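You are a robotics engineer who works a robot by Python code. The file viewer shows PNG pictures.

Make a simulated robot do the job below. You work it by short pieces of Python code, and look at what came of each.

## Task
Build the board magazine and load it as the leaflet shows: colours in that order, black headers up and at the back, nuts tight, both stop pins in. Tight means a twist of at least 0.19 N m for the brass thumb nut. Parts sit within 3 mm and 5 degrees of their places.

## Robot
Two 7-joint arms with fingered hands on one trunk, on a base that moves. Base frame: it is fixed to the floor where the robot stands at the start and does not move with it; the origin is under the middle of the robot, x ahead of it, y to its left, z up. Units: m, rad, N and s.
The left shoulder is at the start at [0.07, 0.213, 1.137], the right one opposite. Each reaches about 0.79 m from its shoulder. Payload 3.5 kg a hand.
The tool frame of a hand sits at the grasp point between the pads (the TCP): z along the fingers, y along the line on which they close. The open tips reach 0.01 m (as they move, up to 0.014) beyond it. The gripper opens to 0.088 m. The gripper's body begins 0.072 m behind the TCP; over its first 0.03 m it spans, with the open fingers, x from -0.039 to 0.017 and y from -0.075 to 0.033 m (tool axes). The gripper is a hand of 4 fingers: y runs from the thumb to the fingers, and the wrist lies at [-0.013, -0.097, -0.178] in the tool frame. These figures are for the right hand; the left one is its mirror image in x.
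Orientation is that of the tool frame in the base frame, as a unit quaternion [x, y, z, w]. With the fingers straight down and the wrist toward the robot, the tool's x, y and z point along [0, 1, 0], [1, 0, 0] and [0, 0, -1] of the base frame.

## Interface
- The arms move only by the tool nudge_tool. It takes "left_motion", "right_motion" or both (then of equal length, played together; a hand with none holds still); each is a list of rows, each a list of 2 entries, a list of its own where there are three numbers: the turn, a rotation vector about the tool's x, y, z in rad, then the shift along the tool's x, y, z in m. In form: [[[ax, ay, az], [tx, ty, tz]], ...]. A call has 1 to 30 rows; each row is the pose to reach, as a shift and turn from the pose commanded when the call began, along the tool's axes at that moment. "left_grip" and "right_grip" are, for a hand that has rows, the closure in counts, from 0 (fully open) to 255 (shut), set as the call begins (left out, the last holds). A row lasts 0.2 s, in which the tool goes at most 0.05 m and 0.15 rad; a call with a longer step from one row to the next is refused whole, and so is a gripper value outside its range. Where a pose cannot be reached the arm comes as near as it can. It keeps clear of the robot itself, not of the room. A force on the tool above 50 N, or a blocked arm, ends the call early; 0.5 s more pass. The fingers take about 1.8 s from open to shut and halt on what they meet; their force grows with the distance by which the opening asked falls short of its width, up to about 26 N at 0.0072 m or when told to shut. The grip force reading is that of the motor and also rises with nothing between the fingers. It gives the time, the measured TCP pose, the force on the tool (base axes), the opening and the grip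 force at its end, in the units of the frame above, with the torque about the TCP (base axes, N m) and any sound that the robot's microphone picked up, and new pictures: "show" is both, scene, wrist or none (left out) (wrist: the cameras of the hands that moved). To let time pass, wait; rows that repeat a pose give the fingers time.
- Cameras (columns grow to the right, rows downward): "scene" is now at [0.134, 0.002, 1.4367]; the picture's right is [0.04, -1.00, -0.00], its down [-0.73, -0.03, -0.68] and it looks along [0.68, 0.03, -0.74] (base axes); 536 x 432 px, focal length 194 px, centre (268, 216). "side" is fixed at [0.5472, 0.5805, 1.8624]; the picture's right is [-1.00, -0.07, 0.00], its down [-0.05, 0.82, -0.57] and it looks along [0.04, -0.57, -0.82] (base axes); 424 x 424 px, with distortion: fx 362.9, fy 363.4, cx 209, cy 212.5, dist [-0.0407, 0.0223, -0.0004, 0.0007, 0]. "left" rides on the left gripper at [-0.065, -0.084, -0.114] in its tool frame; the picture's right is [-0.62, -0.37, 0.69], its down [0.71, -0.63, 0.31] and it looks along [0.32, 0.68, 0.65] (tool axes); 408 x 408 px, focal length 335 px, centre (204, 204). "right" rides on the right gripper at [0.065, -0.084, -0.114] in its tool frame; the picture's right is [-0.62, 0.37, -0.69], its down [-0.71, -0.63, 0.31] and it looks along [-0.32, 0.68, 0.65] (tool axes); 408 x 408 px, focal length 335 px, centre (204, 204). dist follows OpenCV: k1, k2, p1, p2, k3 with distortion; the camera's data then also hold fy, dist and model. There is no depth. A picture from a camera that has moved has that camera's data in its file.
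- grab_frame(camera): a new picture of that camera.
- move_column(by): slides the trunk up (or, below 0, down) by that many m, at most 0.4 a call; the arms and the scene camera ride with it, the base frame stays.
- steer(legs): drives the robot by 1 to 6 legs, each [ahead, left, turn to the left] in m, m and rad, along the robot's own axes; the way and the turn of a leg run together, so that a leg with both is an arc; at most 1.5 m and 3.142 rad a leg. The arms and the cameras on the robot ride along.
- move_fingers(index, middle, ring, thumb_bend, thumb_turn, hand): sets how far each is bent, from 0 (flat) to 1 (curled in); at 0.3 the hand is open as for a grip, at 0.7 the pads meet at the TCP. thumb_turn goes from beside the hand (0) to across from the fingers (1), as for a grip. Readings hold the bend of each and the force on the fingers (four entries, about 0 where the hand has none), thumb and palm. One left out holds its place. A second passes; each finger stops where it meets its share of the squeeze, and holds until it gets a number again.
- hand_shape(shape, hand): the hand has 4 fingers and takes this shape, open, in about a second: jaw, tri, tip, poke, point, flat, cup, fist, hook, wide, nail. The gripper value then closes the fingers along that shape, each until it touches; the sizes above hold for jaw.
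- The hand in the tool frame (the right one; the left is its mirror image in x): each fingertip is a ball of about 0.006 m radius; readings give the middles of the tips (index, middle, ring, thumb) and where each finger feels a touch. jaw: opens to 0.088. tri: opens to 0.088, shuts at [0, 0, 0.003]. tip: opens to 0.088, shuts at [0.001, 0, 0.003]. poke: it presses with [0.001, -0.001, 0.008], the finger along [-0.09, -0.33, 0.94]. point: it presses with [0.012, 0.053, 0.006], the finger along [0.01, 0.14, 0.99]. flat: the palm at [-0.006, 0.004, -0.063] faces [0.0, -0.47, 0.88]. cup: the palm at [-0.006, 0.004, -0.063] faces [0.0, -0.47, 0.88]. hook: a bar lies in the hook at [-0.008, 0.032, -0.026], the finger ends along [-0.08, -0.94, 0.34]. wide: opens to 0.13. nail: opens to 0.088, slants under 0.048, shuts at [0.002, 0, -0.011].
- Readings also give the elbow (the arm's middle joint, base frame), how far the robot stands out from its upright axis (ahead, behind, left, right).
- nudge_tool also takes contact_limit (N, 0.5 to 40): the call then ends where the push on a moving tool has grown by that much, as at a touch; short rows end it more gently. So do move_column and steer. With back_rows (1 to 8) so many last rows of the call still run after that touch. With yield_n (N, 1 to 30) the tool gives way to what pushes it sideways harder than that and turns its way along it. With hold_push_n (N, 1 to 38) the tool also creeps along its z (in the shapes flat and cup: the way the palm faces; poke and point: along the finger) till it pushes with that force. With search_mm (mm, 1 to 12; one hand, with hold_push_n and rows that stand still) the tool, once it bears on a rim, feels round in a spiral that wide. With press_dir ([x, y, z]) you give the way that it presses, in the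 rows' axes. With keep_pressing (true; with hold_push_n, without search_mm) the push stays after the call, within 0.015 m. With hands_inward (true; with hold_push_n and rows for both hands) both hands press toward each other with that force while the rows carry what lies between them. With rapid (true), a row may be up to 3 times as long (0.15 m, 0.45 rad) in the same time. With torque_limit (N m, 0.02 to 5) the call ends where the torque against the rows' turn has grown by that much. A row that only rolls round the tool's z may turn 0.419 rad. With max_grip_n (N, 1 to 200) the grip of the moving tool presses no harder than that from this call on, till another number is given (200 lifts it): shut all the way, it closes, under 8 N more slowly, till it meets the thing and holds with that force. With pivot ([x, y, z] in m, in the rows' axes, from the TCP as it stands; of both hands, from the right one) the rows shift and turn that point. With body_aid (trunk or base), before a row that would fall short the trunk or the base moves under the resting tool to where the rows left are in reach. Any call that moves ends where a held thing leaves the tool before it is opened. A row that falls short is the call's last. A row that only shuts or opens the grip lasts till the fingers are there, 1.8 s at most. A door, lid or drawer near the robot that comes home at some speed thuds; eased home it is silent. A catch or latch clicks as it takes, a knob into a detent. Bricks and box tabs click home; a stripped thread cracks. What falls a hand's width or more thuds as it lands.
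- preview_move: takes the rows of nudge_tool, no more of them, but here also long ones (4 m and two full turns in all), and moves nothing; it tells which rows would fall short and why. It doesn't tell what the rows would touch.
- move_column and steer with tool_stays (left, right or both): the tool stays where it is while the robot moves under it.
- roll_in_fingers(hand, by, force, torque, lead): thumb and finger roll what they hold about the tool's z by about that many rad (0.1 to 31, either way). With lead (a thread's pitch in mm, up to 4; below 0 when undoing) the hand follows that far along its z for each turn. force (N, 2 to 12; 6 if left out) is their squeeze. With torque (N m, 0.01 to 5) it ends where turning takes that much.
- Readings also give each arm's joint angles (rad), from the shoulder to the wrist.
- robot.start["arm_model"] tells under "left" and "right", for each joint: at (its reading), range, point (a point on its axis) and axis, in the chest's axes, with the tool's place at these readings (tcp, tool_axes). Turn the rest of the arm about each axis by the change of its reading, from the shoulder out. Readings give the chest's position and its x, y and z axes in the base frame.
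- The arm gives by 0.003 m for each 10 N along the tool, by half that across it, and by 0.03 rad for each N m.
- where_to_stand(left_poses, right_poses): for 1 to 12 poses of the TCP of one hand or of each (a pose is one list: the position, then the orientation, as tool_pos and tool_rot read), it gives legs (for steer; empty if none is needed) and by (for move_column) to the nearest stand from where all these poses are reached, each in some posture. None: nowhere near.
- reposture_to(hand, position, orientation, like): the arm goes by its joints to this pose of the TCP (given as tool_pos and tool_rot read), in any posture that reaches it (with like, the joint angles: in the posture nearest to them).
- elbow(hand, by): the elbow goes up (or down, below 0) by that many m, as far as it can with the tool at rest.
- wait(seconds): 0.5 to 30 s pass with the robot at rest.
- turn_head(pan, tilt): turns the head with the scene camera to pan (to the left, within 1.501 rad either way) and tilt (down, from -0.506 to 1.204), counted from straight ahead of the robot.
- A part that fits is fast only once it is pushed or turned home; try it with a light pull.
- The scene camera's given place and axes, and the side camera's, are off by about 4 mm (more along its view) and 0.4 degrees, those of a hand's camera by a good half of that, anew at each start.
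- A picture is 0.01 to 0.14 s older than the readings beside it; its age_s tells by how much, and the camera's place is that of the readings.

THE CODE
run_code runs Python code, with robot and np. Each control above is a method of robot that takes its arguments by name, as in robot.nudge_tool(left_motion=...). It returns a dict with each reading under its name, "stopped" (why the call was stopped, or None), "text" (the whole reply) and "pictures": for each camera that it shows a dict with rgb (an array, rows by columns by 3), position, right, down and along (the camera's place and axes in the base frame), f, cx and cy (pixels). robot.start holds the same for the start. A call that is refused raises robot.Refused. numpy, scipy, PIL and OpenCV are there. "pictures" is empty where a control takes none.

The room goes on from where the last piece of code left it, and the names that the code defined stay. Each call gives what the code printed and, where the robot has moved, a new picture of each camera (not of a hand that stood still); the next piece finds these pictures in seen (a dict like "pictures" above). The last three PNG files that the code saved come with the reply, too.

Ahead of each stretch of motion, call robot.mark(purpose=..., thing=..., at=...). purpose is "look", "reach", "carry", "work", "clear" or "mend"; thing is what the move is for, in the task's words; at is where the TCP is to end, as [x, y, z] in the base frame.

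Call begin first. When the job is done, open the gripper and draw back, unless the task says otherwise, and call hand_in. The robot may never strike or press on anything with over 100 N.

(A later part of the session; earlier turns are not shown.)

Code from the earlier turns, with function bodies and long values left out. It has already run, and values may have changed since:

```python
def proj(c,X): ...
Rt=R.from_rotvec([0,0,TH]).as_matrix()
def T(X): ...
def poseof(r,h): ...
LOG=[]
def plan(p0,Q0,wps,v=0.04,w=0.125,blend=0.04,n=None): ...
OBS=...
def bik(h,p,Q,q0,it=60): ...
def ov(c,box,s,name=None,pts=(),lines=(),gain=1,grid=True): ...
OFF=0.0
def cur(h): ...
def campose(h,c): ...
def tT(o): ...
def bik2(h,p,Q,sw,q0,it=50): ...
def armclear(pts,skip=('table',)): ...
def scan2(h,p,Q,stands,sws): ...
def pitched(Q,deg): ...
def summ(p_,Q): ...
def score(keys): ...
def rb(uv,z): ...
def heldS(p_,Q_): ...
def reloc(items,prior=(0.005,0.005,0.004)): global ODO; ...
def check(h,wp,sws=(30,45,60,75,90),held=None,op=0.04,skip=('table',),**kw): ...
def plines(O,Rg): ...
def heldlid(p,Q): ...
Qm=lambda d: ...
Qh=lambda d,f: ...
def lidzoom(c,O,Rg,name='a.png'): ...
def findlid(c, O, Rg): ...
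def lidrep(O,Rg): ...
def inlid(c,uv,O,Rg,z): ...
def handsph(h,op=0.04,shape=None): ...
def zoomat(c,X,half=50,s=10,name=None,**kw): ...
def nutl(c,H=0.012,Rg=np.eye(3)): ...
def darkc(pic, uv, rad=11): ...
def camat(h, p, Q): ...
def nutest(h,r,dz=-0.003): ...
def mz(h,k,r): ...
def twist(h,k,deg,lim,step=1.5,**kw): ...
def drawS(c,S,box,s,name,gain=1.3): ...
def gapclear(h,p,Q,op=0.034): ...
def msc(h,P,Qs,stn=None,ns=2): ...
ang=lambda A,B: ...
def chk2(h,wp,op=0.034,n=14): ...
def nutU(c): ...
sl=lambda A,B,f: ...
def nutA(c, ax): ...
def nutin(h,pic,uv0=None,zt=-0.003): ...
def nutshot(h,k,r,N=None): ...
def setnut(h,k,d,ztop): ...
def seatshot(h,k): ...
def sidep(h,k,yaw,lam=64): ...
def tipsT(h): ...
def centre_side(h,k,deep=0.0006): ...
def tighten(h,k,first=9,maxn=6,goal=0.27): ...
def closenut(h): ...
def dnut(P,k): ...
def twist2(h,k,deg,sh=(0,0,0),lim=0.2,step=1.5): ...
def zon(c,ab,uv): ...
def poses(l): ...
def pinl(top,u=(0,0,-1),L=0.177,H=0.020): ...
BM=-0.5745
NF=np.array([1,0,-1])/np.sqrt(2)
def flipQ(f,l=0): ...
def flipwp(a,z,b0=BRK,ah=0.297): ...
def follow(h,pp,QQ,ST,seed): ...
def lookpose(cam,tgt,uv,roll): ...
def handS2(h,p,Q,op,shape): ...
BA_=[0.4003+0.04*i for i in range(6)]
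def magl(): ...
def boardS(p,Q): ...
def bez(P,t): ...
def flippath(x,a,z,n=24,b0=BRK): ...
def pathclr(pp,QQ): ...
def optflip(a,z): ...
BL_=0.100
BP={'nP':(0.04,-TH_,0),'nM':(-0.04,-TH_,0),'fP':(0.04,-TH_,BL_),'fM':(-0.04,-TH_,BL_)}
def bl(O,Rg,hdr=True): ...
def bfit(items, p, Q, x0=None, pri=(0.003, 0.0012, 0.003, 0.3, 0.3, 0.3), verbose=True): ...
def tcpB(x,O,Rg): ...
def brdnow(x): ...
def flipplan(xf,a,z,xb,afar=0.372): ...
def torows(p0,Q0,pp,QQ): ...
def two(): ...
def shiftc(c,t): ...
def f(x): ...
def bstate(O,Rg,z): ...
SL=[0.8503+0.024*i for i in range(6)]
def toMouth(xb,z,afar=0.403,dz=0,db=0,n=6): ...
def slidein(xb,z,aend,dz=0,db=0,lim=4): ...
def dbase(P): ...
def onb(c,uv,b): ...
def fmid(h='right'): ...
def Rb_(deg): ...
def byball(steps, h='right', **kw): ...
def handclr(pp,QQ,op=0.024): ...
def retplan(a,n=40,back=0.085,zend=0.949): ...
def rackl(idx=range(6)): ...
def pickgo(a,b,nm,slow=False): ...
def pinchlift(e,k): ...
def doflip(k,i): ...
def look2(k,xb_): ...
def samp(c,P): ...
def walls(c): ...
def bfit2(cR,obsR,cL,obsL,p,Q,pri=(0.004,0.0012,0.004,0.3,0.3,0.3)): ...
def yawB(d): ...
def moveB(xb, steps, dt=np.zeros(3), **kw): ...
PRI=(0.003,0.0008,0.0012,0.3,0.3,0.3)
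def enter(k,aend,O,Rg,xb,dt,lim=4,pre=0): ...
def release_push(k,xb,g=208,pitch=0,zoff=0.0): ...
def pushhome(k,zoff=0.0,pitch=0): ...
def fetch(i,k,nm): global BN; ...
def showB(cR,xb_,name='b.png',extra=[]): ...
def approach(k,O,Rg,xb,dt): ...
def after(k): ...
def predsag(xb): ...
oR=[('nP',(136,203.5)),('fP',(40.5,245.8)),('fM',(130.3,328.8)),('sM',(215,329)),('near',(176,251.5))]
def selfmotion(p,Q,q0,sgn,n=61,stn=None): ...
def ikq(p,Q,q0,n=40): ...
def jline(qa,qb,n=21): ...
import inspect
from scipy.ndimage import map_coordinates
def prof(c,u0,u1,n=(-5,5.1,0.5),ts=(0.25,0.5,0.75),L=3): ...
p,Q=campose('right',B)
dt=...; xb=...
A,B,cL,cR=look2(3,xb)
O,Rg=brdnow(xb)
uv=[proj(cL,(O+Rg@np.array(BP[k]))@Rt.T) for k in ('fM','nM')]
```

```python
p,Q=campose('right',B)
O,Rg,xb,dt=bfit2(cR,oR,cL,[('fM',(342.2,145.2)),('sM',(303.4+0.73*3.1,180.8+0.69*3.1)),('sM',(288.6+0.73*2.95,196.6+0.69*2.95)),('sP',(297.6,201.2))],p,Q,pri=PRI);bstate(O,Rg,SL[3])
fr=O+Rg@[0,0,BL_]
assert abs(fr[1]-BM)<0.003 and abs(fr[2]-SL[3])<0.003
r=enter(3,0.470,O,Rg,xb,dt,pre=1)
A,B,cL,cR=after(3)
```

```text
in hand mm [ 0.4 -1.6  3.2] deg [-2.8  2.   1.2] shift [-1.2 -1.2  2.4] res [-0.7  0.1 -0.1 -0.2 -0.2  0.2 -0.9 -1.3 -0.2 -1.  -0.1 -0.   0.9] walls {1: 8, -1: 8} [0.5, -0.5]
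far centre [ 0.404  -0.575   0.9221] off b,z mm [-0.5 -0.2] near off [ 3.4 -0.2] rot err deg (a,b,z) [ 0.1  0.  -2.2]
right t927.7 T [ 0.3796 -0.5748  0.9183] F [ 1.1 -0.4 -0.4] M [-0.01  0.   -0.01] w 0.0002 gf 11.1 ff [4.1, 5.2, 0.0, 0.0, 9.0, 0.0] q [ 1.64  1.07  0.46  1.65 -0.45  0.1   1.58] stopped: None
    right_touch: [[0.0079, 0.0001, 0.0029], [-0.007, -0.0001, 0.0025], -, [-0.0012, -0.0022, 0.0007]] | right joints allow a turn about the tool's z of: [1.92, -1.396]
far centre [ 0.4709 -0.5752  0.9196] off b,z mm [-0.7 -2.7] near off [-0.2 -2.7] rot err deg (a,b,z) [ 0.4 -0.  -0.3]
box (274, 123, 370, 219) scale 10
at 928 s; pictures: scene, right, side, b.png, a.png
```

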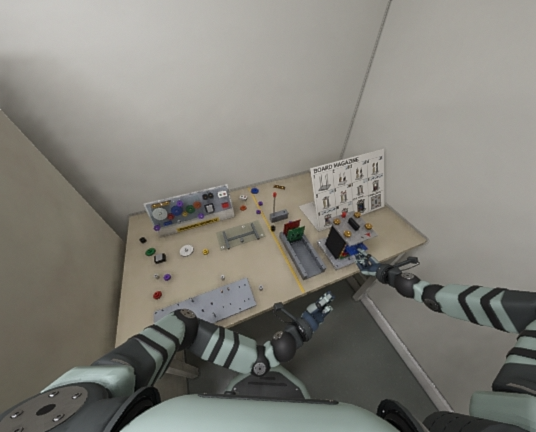

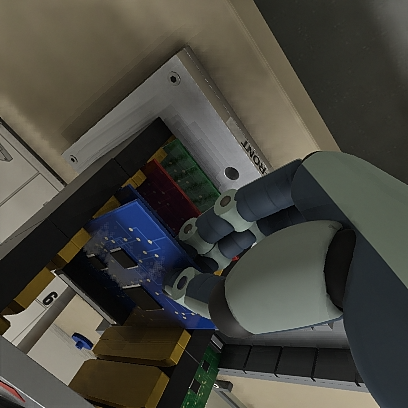

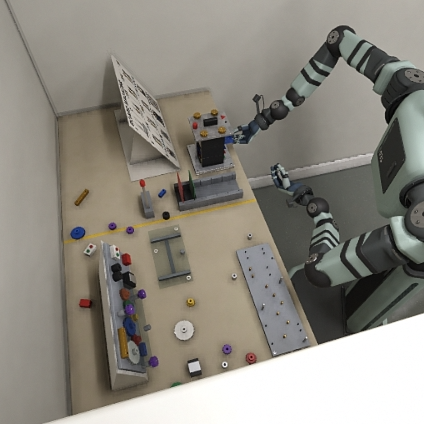

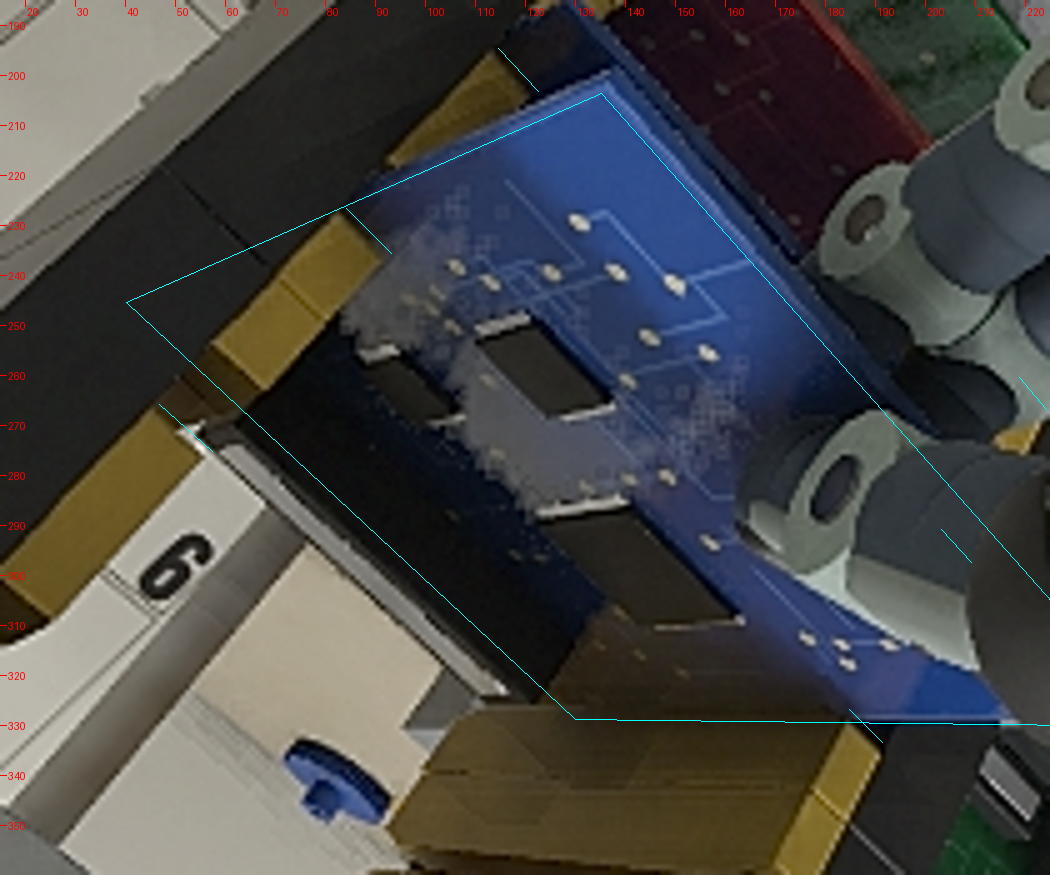

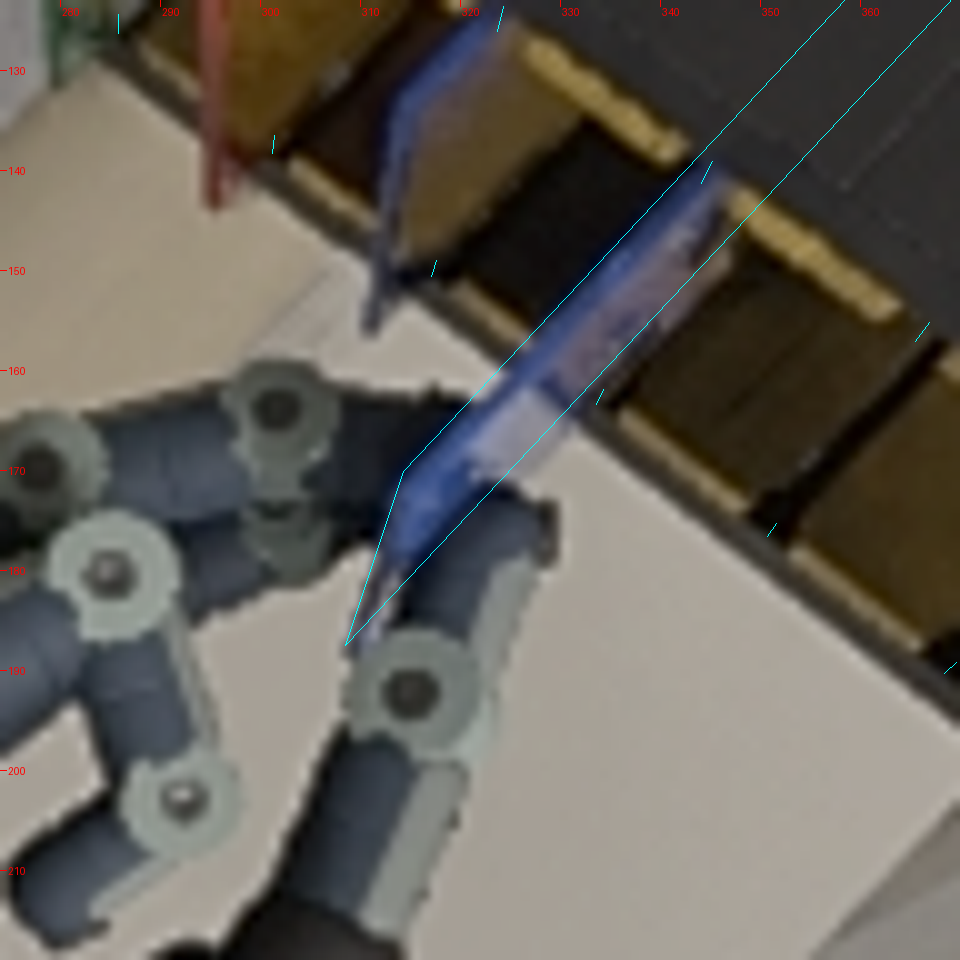

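```python
p,Q=cur('right')
for k in (3,4,5):
  for op in (0.017,0.008,0.0):
    for pitch in (0,-10,-20,10):
        S=handsph('right',op,'tri');Qp=Rb_(pitch)@Q
        off=Qp@np.array([0,0.0052+op/2,0.003]);pt=np.array([0.396,BM,SL[k]-0.002])-off
        X=pt+S[:,:3]@Qp.T
        print(k,op,pitch,{o:round(float((OBS[o](X)-S[:,3]).min()*1000),1) for o in ('lid','mag','table')},end=' | ')
    print()
print(np.round(handsph('right',0.017,'tri')[:40]*1000))
```

```text
3 0.017 0 {'lid': 17.1, 'mag': 6.9, 'table': 65.6} | 3 0.017 -10 {'lid': 22.6, 'mag': 6.8, 'table': 60.7} | 3 0.017 -20 {'lid': 26.1, 'mag': 6.6, 'table': 54.7} | 3 0.017 10 {'lid': 9.0, 'mag': 2.5, 'table': 71.2} | 
3 0.008 0 {'lid': 23.2, 'mag': 6.9, 'table': 62.9} | 3 0.008 -10 {'lid': 30.0, 'mag': 6.8, 'table': 58.1} | 3 0.008 -20 {'lid': 34.1, 'mag': 6.6, 'table': 50.6} | 3 0.008 10 {'lid': 13.2, 'mag': 3.6, 'table': 68.5} | 
3 0.0 0 {'lid': 27.0, 'mag': 6.5, 'table': 60.5} | 3 0.0 -10 {'lid': 36.1, 'mag': 6.8, 'table': 55.7} | 3 0.0 -20 {'lid': 40.8, 'mag': 6.6, 'table': 46.7} | 3 0.0 10 {'lid': 17.6, 'mag': 4.6, 'table': 66.1} | 
4 0.017 0 {'lid': -5.5, 'mag': 6.9, 'table': 89.6} | 4 0.017 -10 {'lid': -1.2, 'mag': 6.8, 'table': 84.7} | 4 0.017 -20 {'lid': 2.1, 'mag': 6.6, 'table': 78.7} | 4 0.017 10 {'lid': -8.7, 'mag': 2.5, 'table': 95.2} | 
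4 0.008 0 {'lid': 2.1, 'mag': 6.9, 'table': 86.9} | 4 0.008 -10 {'lid': 6.6, 'mag': 6.8, 'table': 82.1} | 4 0.008 -20 {'lid': 10.2, 'mag': 6.6, 'table': 74.4} | 4 0.008 10 {'lid': -3.5, 'mag': 3.6, 'table': 92.5} | 
4 0.0 0 {'lid': 8.0, 'mag': 6.5, 'table': 84.5} | 4 0.0 -10 {'lid': 12.9, 'mag': 6.8, 'table': 79.7} | 4 0.0 -20 {'lid': 16.8, 'mag': 6.6, 'table': 70.5} | 4 0.0 10 {'lid': 2.4, 'mag': 4.6, 'table': 90.1} | 
5 0.017 0 {'lid': -1.6, 'mag': 6.9, 'table': 113.6} | 5 0.017 -10 {'lid': -2.4, 'mag': 6.8, 'table': 108.7} | 5 0.017 -20 {'lid': -4.1, 'mag': 6.6, 'table': 102.5} | 5 0.017 10 {'lid': -1.6, 'mag': 7.1, 'table': 119.2} | 
5 0.008 0 {'lid': -10.6, 'mag': 6.9, 'table': 110.9} | 5 0.008 -10 {'lid': -11.2, 'mag': 6.8, 'table': 106.1} | 5 0.008 -20 {'lid': -12.4, 'mag': 6.6, 'table': 98.2} | 5 0.008 10 {'lid': -10.5, 'mag': 3.8, 'table': 116.5} | 
5 0.0 0 {'lid': -12.3, 'mag': 6.5, 'table': 108.5} | 5 0.0 -10 {'lid': -10.0, 'mag': 6.8, 'table': 103.7} | 5 0.0 -20 {'lid': -7.1, 'mag': 6.6, 'table': 94.4} | 5 0.0 10 {'lid': -11.8, 'mag': 4.6, 'table': 114.1} | 
[[  1.  14.   2.   8.]
 [  2.  18.  -2.   8.]
 [  3.  21.  -7.   8.]
 [  4.  24. -11.   8.]
 [  6.  27. -15.   8.]
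 [  7.  30. -19.   8.]
 [  8.  33. -24.   8.]
 [  9.  36. -28.   8.]
 [  9.  36. -28.   9.]
 [  9.  34. -33.   9.]
 [  9.  32. -39.   9.]
 [  9.  30. -44.   9.]
 [  9.  28. -49.   9.]
 [  9.  26. -55.   9.]
 [  9.  24. -60.   9.]
 [-13.  14.   2.   8.]
 [-13.  18.  -2.   8.]
 [-12.  21.  -7.   8.]
 [-12.  24. -11.   8.]
 [-12.  27. -15.   8.]
 [-11.  30. -19.   8.]
 [-11.  33. -24.   8.]
 [-11.  36. -28.   8.]
 [-11.  36. -28.   9.]
 [-11.  34. -33.   9.]
 [-11.  32. -39.   9.]
 [-11.  30. -44.   9.]
 [-11.  28. -49.   9.]
 [-11.  26. -55.   9.]
 [-11.  24. -60.   9.]
 [-23.  -3. -37.   9.]
 [-24.   3. -36.   9.]
 [-26.   9. -34.   9.]
 [-27.  14. -33.   9.]
 [-29.  20. -31.   9.]
 [-30.  26. -30.   9.]
 [-30.  26. -30.   9.]
 [-30.  26. -36.   9.]
 [-30.  25. -42.   9.]
 [-30.  25. -48.   9.]]
at 928 s; pictures: none, as the robot has not moved
```

```python
r=release_push(3,xb,zoff=-0.0025)
m=fmid();assert not r['stopped'] and abs(m[2]-(SL[3]-0.0025))<0.002 and abs(m[1]-BM)<0.004
r=pushhome(3,zoff=-0.003)
```

```text
right t931.0 T [ 0.3534 -0.5748  0.9335] F [-0.6  0.1  0.4] M [-0.01 -0.04  0.02] w 0.0172 gf 0.1 ff [0.0, 0.0, 0.0, 0.1, 0.0, 0.0] q [ 1.75  1.18  0.4   1.75 -0.41  0.09  1.5 ] stopped: None
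    right joints allow a turn about the tool's z of: [2.793, -1.222]
ball [ 0.3568 -0.5739  0.9204] [[0.0072, 0.0136, 0.0019], [-0.0067, 0.0149, 0.0024], [-0.0212, -0.0069, -0.0459], [0.0005, -0.0136, 0.0023]]
right t933.7 T [ 0.3896 -0.5759  0.9322] F [-0.6 -0.3 -0.2] M [-0.   -0.01 -0.02] w 0.0175 gf 0.1 ff [0.8, 0.0, 0.0, 0.1, 0.1, 0.1] q [ 1.69  1.07  0.46  1.66 -0.4   0.1   1.59] stopped: stopped in row 11 (right hand): the force on the tool changed by as much as was asked; the commanded pose now lies on the row's line, as far along as the tool got
    right_touch: [[0.0089, 0.0148, 0.0099], -, -, -] | right joints allow a turn about the tool's z of: [2.094, -1.396] | stopped in row 11 (right hand): the force on the tool changed by as much as was asked; the commanded pose now lies on the row's line, as far along as the tool got
ball [ 0.393  -0.5751  0.9184]
box (280, 122, 370, 212) scale 10.5
at 934 s; pictures: scene, right, side, a.png, b.png
```

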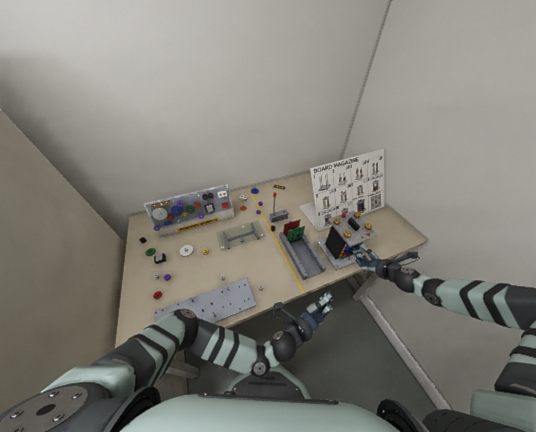

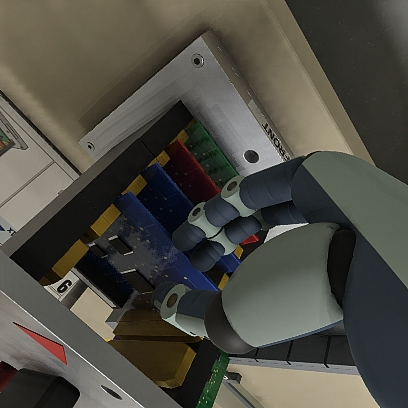

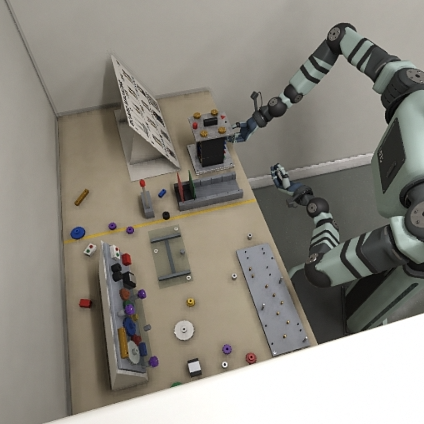

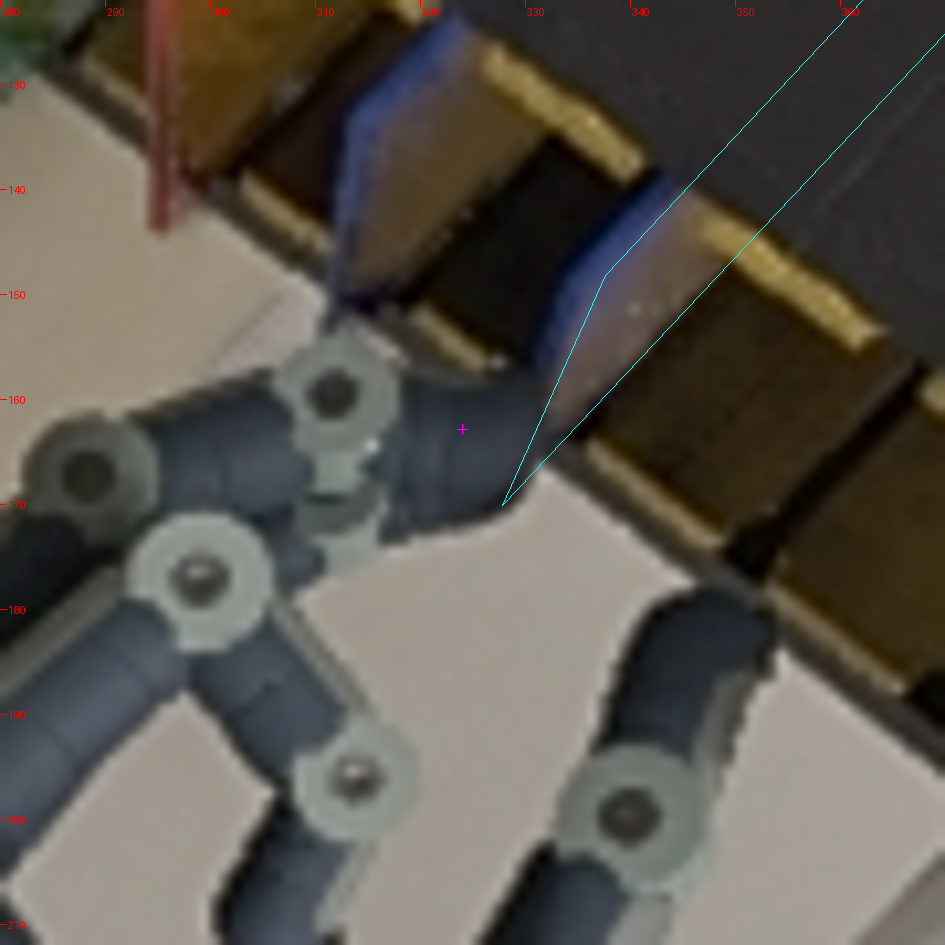

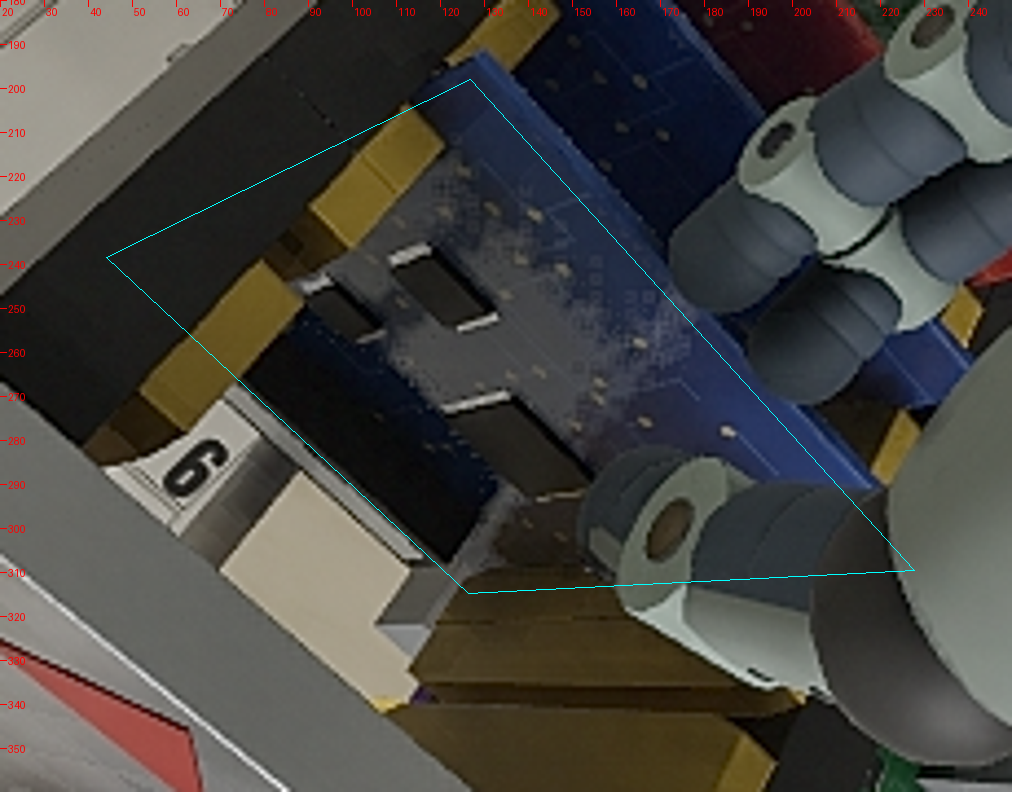

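```python
for r_ in LOG[-42:]:
    p_,Q_=poseof(r_,'right');print('%.1f'%r_['time'],np.round(T(p_),3),np.round(r_['right_joint angles'],2),np.round(T(r_['right_elbow']),3),round(r_['chest position'][2],3))
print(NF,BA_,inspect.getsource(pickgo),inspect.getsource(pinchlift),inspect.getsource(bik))
```

```text
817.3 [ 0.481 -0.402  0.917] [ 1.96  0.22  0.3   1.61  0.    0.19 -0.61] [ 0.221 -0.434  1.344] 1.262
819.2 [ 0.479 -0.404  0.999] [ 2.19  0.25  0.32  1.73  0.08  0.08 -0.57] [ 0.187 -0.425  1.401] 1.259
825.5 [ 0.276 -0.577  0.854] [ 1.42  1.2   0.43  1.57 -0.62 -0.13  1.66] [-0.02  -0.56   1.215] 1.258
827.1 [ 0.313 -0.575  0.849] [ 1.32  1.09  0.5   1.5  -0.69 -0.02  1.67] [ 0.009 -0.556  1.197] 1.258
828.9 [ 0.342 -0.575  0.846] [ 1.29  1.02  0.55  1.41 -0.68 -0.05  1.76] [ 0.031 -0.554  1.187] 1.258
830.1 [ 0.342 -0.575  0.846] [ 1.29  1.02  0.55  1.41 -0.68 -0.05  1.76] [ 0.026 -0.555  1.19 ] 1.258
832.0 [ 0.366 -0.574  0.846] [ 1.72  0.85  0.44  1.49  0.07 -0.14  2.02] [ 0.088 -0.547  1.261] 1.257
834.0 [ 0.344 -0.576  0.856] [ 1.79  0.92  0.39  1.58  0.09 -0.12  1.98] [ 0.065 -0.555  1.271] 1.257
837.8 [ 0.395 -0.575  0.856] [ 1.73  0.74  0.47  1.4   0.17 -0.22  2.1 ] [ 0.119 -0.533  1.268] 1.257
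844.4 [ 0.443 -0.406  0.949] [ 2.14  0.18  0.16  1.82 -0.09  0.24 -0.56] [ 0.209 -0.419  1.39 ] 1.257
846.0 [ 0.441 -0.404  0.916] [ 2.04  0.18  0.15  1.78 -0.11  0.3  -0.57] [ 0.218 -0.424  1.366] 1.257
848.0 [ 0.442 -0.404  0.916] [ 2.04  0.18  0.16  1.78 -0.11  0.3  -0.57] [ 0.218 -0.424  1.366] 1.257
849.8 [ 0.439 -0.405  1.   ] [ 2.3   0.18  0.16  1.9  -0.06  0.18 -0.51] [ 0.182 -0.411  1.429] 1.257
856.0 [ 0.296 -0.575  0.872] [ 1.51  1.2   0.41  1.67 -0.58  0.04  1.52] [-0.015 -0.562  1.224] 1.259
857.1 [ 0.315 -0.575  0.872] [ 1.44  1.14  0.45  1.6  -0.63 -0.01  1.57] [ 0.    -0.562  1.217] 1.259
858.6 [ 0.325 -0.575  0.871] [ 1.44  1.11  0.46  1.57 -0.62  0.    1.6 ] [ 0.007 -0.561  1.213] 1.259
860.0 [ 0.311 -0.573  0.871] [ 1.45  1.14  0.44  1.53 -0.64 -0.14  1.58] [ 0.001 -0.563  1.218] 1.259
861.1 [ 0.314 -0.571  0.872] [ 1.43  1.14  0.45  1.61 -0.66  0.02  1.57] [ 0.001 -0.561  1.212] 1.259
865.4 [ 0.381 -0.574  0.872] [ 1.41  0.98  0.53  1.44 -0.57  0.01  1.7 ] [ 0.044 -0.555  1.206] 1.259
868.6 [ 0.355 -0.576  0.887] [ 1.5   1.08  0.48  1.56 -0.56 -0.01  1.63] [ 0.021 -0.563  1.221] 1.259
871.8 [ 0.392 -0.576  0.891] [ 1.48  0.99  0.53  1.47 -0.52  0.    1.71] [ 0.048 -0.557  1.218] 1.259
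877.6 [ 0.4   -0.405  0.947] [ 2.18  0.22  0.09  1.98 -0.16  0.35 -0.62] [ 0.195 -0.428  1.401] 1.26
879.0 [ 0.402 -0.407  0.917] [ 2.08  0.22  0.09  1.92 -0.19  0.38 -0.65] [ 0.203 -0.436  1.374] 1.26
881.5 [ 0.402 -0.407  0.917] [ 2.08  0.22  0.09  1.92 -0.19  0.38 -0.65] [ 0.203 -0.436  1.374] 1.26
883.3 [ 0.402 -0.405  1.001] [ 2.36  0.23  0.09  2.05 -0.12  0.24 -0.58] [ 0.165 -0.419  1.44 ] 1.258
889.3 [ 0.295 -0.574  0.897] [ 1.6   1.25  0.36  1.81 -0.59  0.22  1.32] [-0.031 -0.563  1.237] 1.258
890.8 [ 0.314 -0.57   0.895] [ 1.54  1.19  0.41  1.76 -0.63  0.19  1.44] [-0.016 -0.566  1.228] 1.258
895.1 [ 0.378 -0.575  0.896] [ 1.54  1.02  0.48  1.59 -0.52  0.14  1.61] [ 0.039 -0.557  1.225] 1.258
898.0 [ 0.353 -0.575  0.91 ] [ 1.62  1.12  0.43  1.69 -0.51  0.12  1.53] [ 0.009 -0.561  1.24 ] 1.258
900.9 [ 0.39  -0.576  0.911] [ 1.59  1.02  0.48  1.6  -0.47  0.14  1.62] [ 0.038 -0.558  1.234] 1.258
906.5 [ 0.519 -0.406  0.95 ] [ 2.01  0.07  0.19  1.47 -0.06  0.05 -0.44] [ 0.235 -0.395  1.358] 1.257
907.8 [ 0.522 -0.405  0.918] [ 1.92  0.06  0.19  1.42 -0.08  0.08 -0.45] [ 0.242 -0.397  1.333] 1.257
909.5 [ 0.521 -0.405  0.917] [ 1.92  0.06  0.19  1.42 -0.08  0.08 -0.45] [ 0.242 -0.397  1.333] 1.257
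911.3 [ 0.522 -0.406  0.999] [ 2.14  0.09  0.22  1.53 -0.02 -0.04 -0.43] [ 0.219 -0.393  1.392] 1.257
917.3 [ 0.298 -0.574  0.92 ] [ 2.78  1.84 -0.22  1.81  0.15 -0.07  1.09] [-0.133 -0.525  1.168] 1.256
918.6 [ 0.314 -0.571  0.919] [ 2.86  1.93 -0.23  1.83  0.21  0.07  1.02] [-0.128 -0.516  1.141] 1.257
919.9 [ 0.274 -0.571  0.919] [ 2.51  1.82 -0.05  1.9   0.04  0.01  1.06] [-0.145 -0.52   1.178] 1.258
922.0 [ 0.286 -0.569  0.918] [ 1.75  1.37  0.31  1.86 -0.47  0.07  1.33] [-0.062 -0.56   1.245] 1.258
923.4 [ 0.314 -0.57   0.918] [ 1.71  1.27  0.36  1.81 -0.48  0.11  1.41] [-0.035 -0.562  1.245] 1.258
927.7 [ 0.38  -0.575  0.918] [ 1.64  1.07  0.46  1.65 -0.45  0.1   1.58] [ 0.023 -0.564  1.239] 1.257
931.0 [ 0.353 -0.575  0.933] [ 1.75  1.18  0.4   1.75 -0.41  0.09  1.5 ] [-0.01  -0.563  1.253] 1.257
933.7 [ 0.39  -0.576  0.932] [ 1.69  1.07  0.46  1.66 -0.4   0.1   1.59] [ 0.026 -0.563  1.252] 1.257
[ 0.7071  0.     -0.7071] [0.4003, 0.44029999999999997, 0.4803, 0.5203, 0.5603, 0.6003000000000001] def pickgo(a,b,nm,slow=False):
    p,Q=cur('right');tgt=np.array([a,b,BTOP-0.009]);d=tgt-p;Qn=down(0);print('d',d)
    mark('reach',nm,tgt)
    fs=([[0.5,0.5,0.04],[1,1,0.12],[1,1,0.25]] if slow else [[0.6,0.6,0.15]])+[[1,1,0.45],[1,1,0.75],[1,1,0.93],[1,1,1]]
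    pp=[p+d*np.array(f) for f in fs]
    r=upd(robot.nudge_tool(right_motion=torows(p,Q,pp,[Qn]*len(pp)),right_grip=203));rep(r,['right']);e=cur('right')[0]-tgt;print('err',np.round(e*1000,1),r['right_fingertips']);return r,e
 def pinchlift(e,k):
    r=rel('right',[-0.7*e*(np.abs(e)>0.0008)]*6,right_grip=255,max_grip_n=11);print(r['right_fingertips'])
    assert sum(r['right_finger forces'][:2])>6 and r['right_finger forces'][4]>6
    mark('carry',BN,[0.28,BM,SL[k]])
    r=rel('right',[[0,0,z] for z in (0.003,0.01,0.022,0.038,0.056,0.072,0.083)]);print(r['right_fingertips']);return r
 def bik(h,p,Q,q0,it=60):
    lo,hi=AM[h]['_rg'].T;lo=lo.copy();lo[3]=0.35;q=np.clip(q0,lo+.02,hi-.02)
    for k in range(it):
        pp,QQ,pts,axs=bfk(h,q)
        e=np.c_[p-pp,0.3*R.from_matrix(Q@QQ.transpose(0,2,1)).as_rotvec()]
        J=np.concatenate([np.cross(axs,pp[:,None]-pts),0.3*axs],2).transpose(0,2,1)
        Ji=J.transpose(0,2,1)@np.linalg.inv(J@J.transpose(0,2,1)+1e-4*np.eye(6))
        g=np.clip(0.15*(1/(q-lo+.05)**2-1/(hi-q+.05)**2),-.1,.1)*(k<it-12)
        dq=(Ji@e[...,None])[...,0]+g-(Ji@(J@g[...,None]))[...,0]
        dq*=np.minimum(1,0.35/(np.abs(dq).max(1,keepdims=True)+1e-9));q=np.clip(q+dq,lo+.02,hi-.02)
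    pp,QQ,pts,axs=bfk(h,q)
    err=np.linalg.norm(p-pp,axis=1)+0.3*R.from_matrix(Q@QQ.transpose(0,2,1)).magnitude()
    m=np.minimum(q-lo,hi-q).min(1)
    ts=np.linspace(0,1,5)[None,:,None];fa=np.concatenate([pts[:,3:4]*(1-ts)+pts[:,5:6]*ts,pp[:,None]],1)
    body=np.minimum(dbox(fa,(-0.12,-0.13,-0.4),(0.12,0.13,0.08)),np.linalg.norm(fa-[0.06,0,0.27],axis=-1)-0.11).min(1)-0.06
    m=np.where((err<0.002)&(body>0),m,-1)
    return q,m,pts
at 934 s; pictures: none, as the robot has not moved
```

```python
A,B,cL,cR=fetch(4,4,'green board')
```

```text
26
rack [ 91 102 108 108 106 104 101  98  93  89  83  78  72  67  63  61  62  64  66  67  67  64  58  46  25  10]
mag [ 25  51  69  79  85  88  88  87  85  82  77  67  57  50  47  42  44  43  49  57  64  70  80  93 100  95]
lid [23 31 42 51 57 60 61 58 54 51 45 36 27 23 20 24 25 33 41 49 56 62 67 78 83 82]
rodFL [ 54  65  75  82  87  91  91  89  85  81  76  66  54  43  36  33  32  31  37  46  63  82 100 109 110 105]
every row is in reach
right fingertips at the last pose, as now bent (base frame): [[0.671, -0.192, 0.947], [0.676, -0.205, 0.947], [0.661, -0.224, 0.996], [0.647, -0.207, 0.948]] 0.019510601018032966
right t939.3 T [ 0.5588 -0.404   0.949 ] F [-0.2  0.3  0. ] M [-0.05  0.02  0.01] w 0.0175 gf 0.1 ff [0.0, 0.1, 0.0, 0.0, 0.0, 0.0] q [ 1.91  0.06  0.29  1.25  0.01 -0.07 -0.48] stopped: None
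    right joints allow a turn about the tool's z of: [1.222, -0.873]
    err mm [-0.5  1.6 -0.9] deg [-0.02 -0.1   0.26]
box (279, 109, 369, 199) scale 9
d [ 0.0008 -0.0012 -0.0311]
right t940.6 T [ 0.562  -0.4064  0.9196] F [-0.8 -0.2 -0.5] M [-0.    0.02  0.01] w 0.0193 gf 0.1 ff [0.0, 0.0, 0.0, 0.0, 0.0, 0.0] q [ 1.82  0.05  0.28  1.18  0.   -0.06 -0.48] stopped: None
    right joints allow a turn about the tool's z of: [1.222, -0.873]
err [ 0.3 -0.5  1.4] [[0.0063, 0.0143, 0.0031], [-0.007, 0.0152, 0.0026], [-0.0212, -0.0069, -0.0459], [0.0002, -0.0145, 0.0016]]
right t944.0 T [ 0.5601 -0.4064  0.918 ] F [ 1.3 -0.1  0.3] M [-0.01 -0.02  0.05] w 0.0 gf 11.3 ff [4.8, 6.4, 0.0, 0.0, 9.6, 0.0] q [ 1.82  0.05  0.28  1.18  0.   -0.05 -0.48] stopped: None
    left_mean force: [0.07, -0.01, -0.04] | right_mean force: [0.95, 0.09, -0.07] | right_touch: [[0.0069, -0.0014, 0.0027], [-0.0064, -0.0018, 0.0023], -, [0.0003, -0.0025, 0.0014]] | right joints allow a turn about the tool's z of: [1.222, -0.873]
[[0.0079, 0.0033, 0.003], [-0.0056, 0.0024, 0.0031], [-0.0217, -0.0044, -0.0552], [0.0, -0.0079, 0.0023]]
right t946.1 T [ 0.5594 -0.4067  1.0008] F [ 0.1 -0.3 -0.5] M [0.01 0.03 0.  ] w 0.0 gf 10.8 ff [4.7, 5.5, 0.1, 0.0, 10.2, 0.0] q [ 2.04  0.07  0.29  1.32  0.04 -0.14 -0.45] stopped: None
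    right_touch: [[0.0077, -0.0007, 0.003], [-0.0066, -0.001, 0.0027], -, [0.0001, -0.0019, 0.0019]] | right joints allow a turn about the tool's z of: [1.222, -1.047]
[[0.0079, 0.0033, 0.003], [-0.0056, 0.0024, 0.0031], [-0.0217, -0.0044, -0.0552], [0.0, -0.0079, 0.0023]]
at 946 s; pictures: scene, right, side, c.png, a.png, b.png
```

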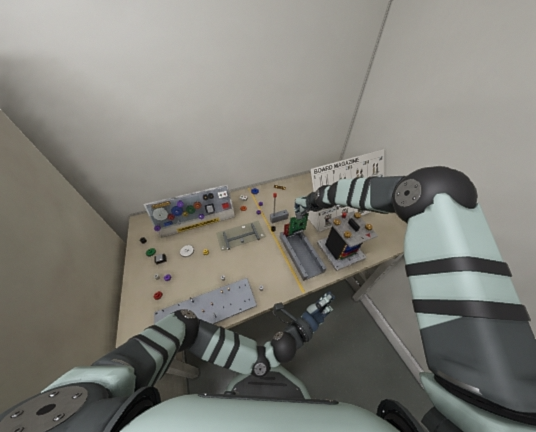

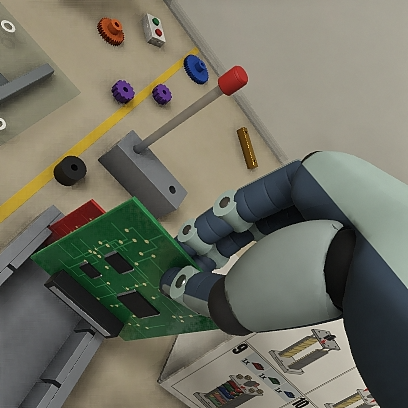

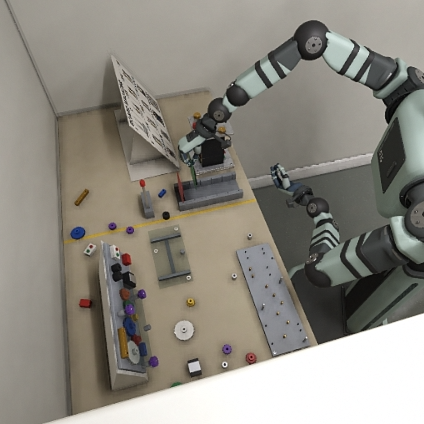

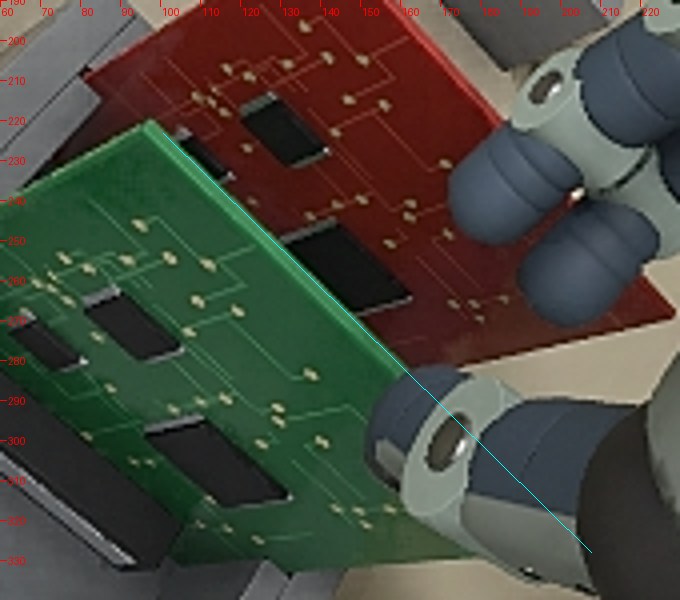

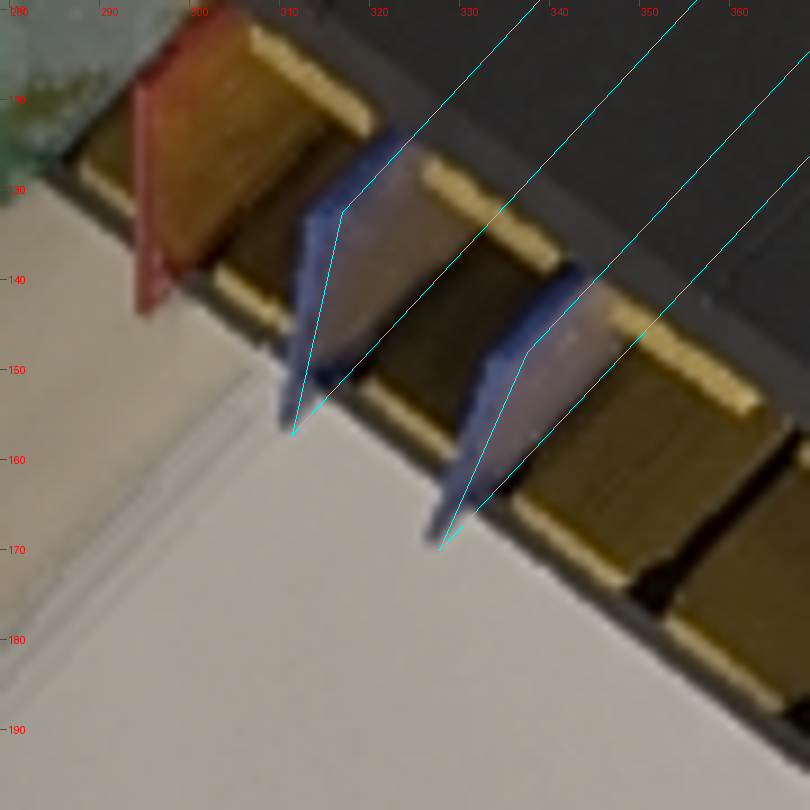

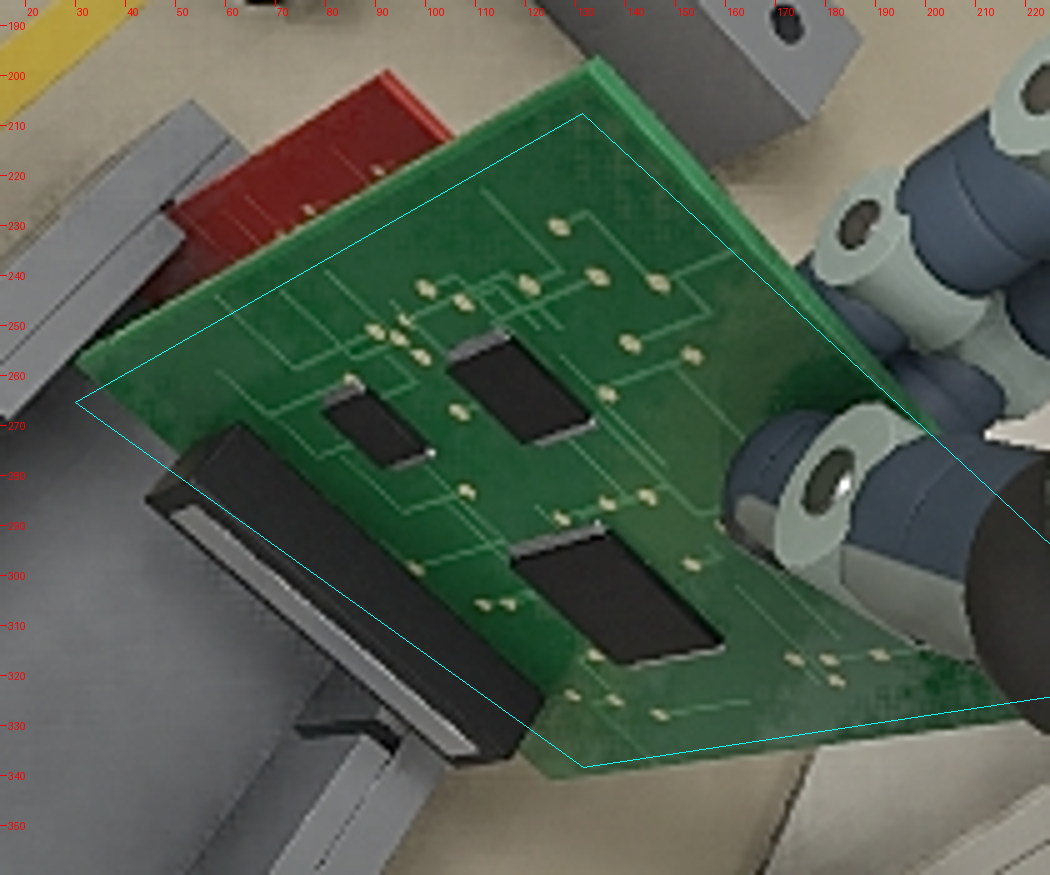

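```python
p,Q=campose('right',B)
O,Rg,xb=bfit([(cR,[('nP',(132.4,199.6)),('fP',(29.8,258.3)),('fM',(125,340.6)),('sM',(200,332)),('near',(170,241.6))])],p,Q,pri=PRI)
xb0=xb.copy()
xf=optflip(BA_[4],SL[4]); xb=predsag(xb)
def pvflip(k,i,shift=0,afar=0.388,aend=0.470,n=24):
    wp=flipplan(xf,BA_[i],SL[k]-0.001,xb,afar=afar);pp,QQ=plan(*cur('right'),wp,v=0.035,w=0.125,blend=0.001)
    idx=np.unique(np.round(np.linspace(0,len(pp)-1,min(n,len(pp)))).astype(int));pp=pp[idx].copy();QQ=QQ[idx]
    pp[:,0]-=shift*np.clip(np.linspace(0,2,len(pp)),0,1)
    ex=[np.array([a,pp[-1,1],pp[-1,2]]) for a in np.linspace(pp[-1,0],aend-0.09+0.015,5)[1:]]
    t=robot.preview_move(right_motion=torows(*cur('right'),list(pp)+ex,list(QQ)+[QQ[-1]]*4))['text'];print(shift,'min a',pp[:,0].min().round(3),t[:400])
    return pp,QQ
for s in (0,-0.02,0.02): pp,QQ=pvflip(4,4,s)
print(np.round(pp,3))
```

```text
in hand mm [ 1.7 -1.6  3.4] deg [2.8 0.6 0.8] res [-0.2  0.4  0.  -0.4  0.   0.5  0.4 -0.4]
[ 0.07   0.451 -0.486  1.058  0.306  0.256 -0.514  1.086  0.787  0.047  0.05 ] 2.69
clr [-20  -6   3  11  16  21  25  29  34  38  36  42  47  52  43  34  29  26  24  21  22  23  24  27] {'rack': 16, 'mag': 38, 'lid': 21, 'handle': 51, 'rodFL': 34, 'table': 119, 'left': 105}
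0 min a 0.276 every row is in reach
right fingertips at the last pose, as now bent (base frame): [[0.565, -0.422, 0.942], [0.561, -0.409, 0.943], [0.5, -0.413, 0.947], [0.561, -0.415, 0.952]]
-0.02 min a 0.296 every row is in reach
right fingertips at the last pose, as now bent (base frame): [[0.565, -0.422, 0.942], [0.561, -0.409, 0.943], [0.5, -0.413, 0.947], [0.561, -0.415, 0.952]]
0.02 min a 0.256 every row is in reach
right fingertips at the last pose, as now bent (base frame): [[0.565, -0.422, 0.942], [0.561, -0.409, 0.943], [0.5, -0.413, 0.947], [0.561, -0.415, 0.952]]
[[ 0.557 -0.406  1.015]
 [ 0.544 -0.414  1.032]
 [ 0.528 -0.422  1.04 ]
 [ 0.499 -0.436  1.05 ]
 [ 0.483 -0.443  1.053]
 [ 0.467 -0.45   1.055]
 [ 0.452 -0.456  1.056]
 [ 0.437 -0.463  1.057]
 [ 0.422 -0.469  1.057]
 [ 0.393 -0.48   1.057]
 [ 0.379 -0.486  1.056]
 [ 0.364 -0.492  1.055]
 [ 0.351 -0.498  1.053]
 [ 0.339 -0.503  1.051]
 [ 0.327 -0.509  1.048]
 [ 0.304 -0.52   1.041]
 [ 0.294 -0.526  1.037]
 [ 0.284 -0.532  1.032]
 [ 0.275 -0.538  1.025]
 [ 0.267 -0.545  1.018]
 [ 0.26  -0.551  1.008]
 [ 0.256 -0.566  0.98 ]
 [ 0.267 -0.572  0.957]
 [ 0.277 -0.573  0.945]]
at 946 s; pictures: scene, side
```

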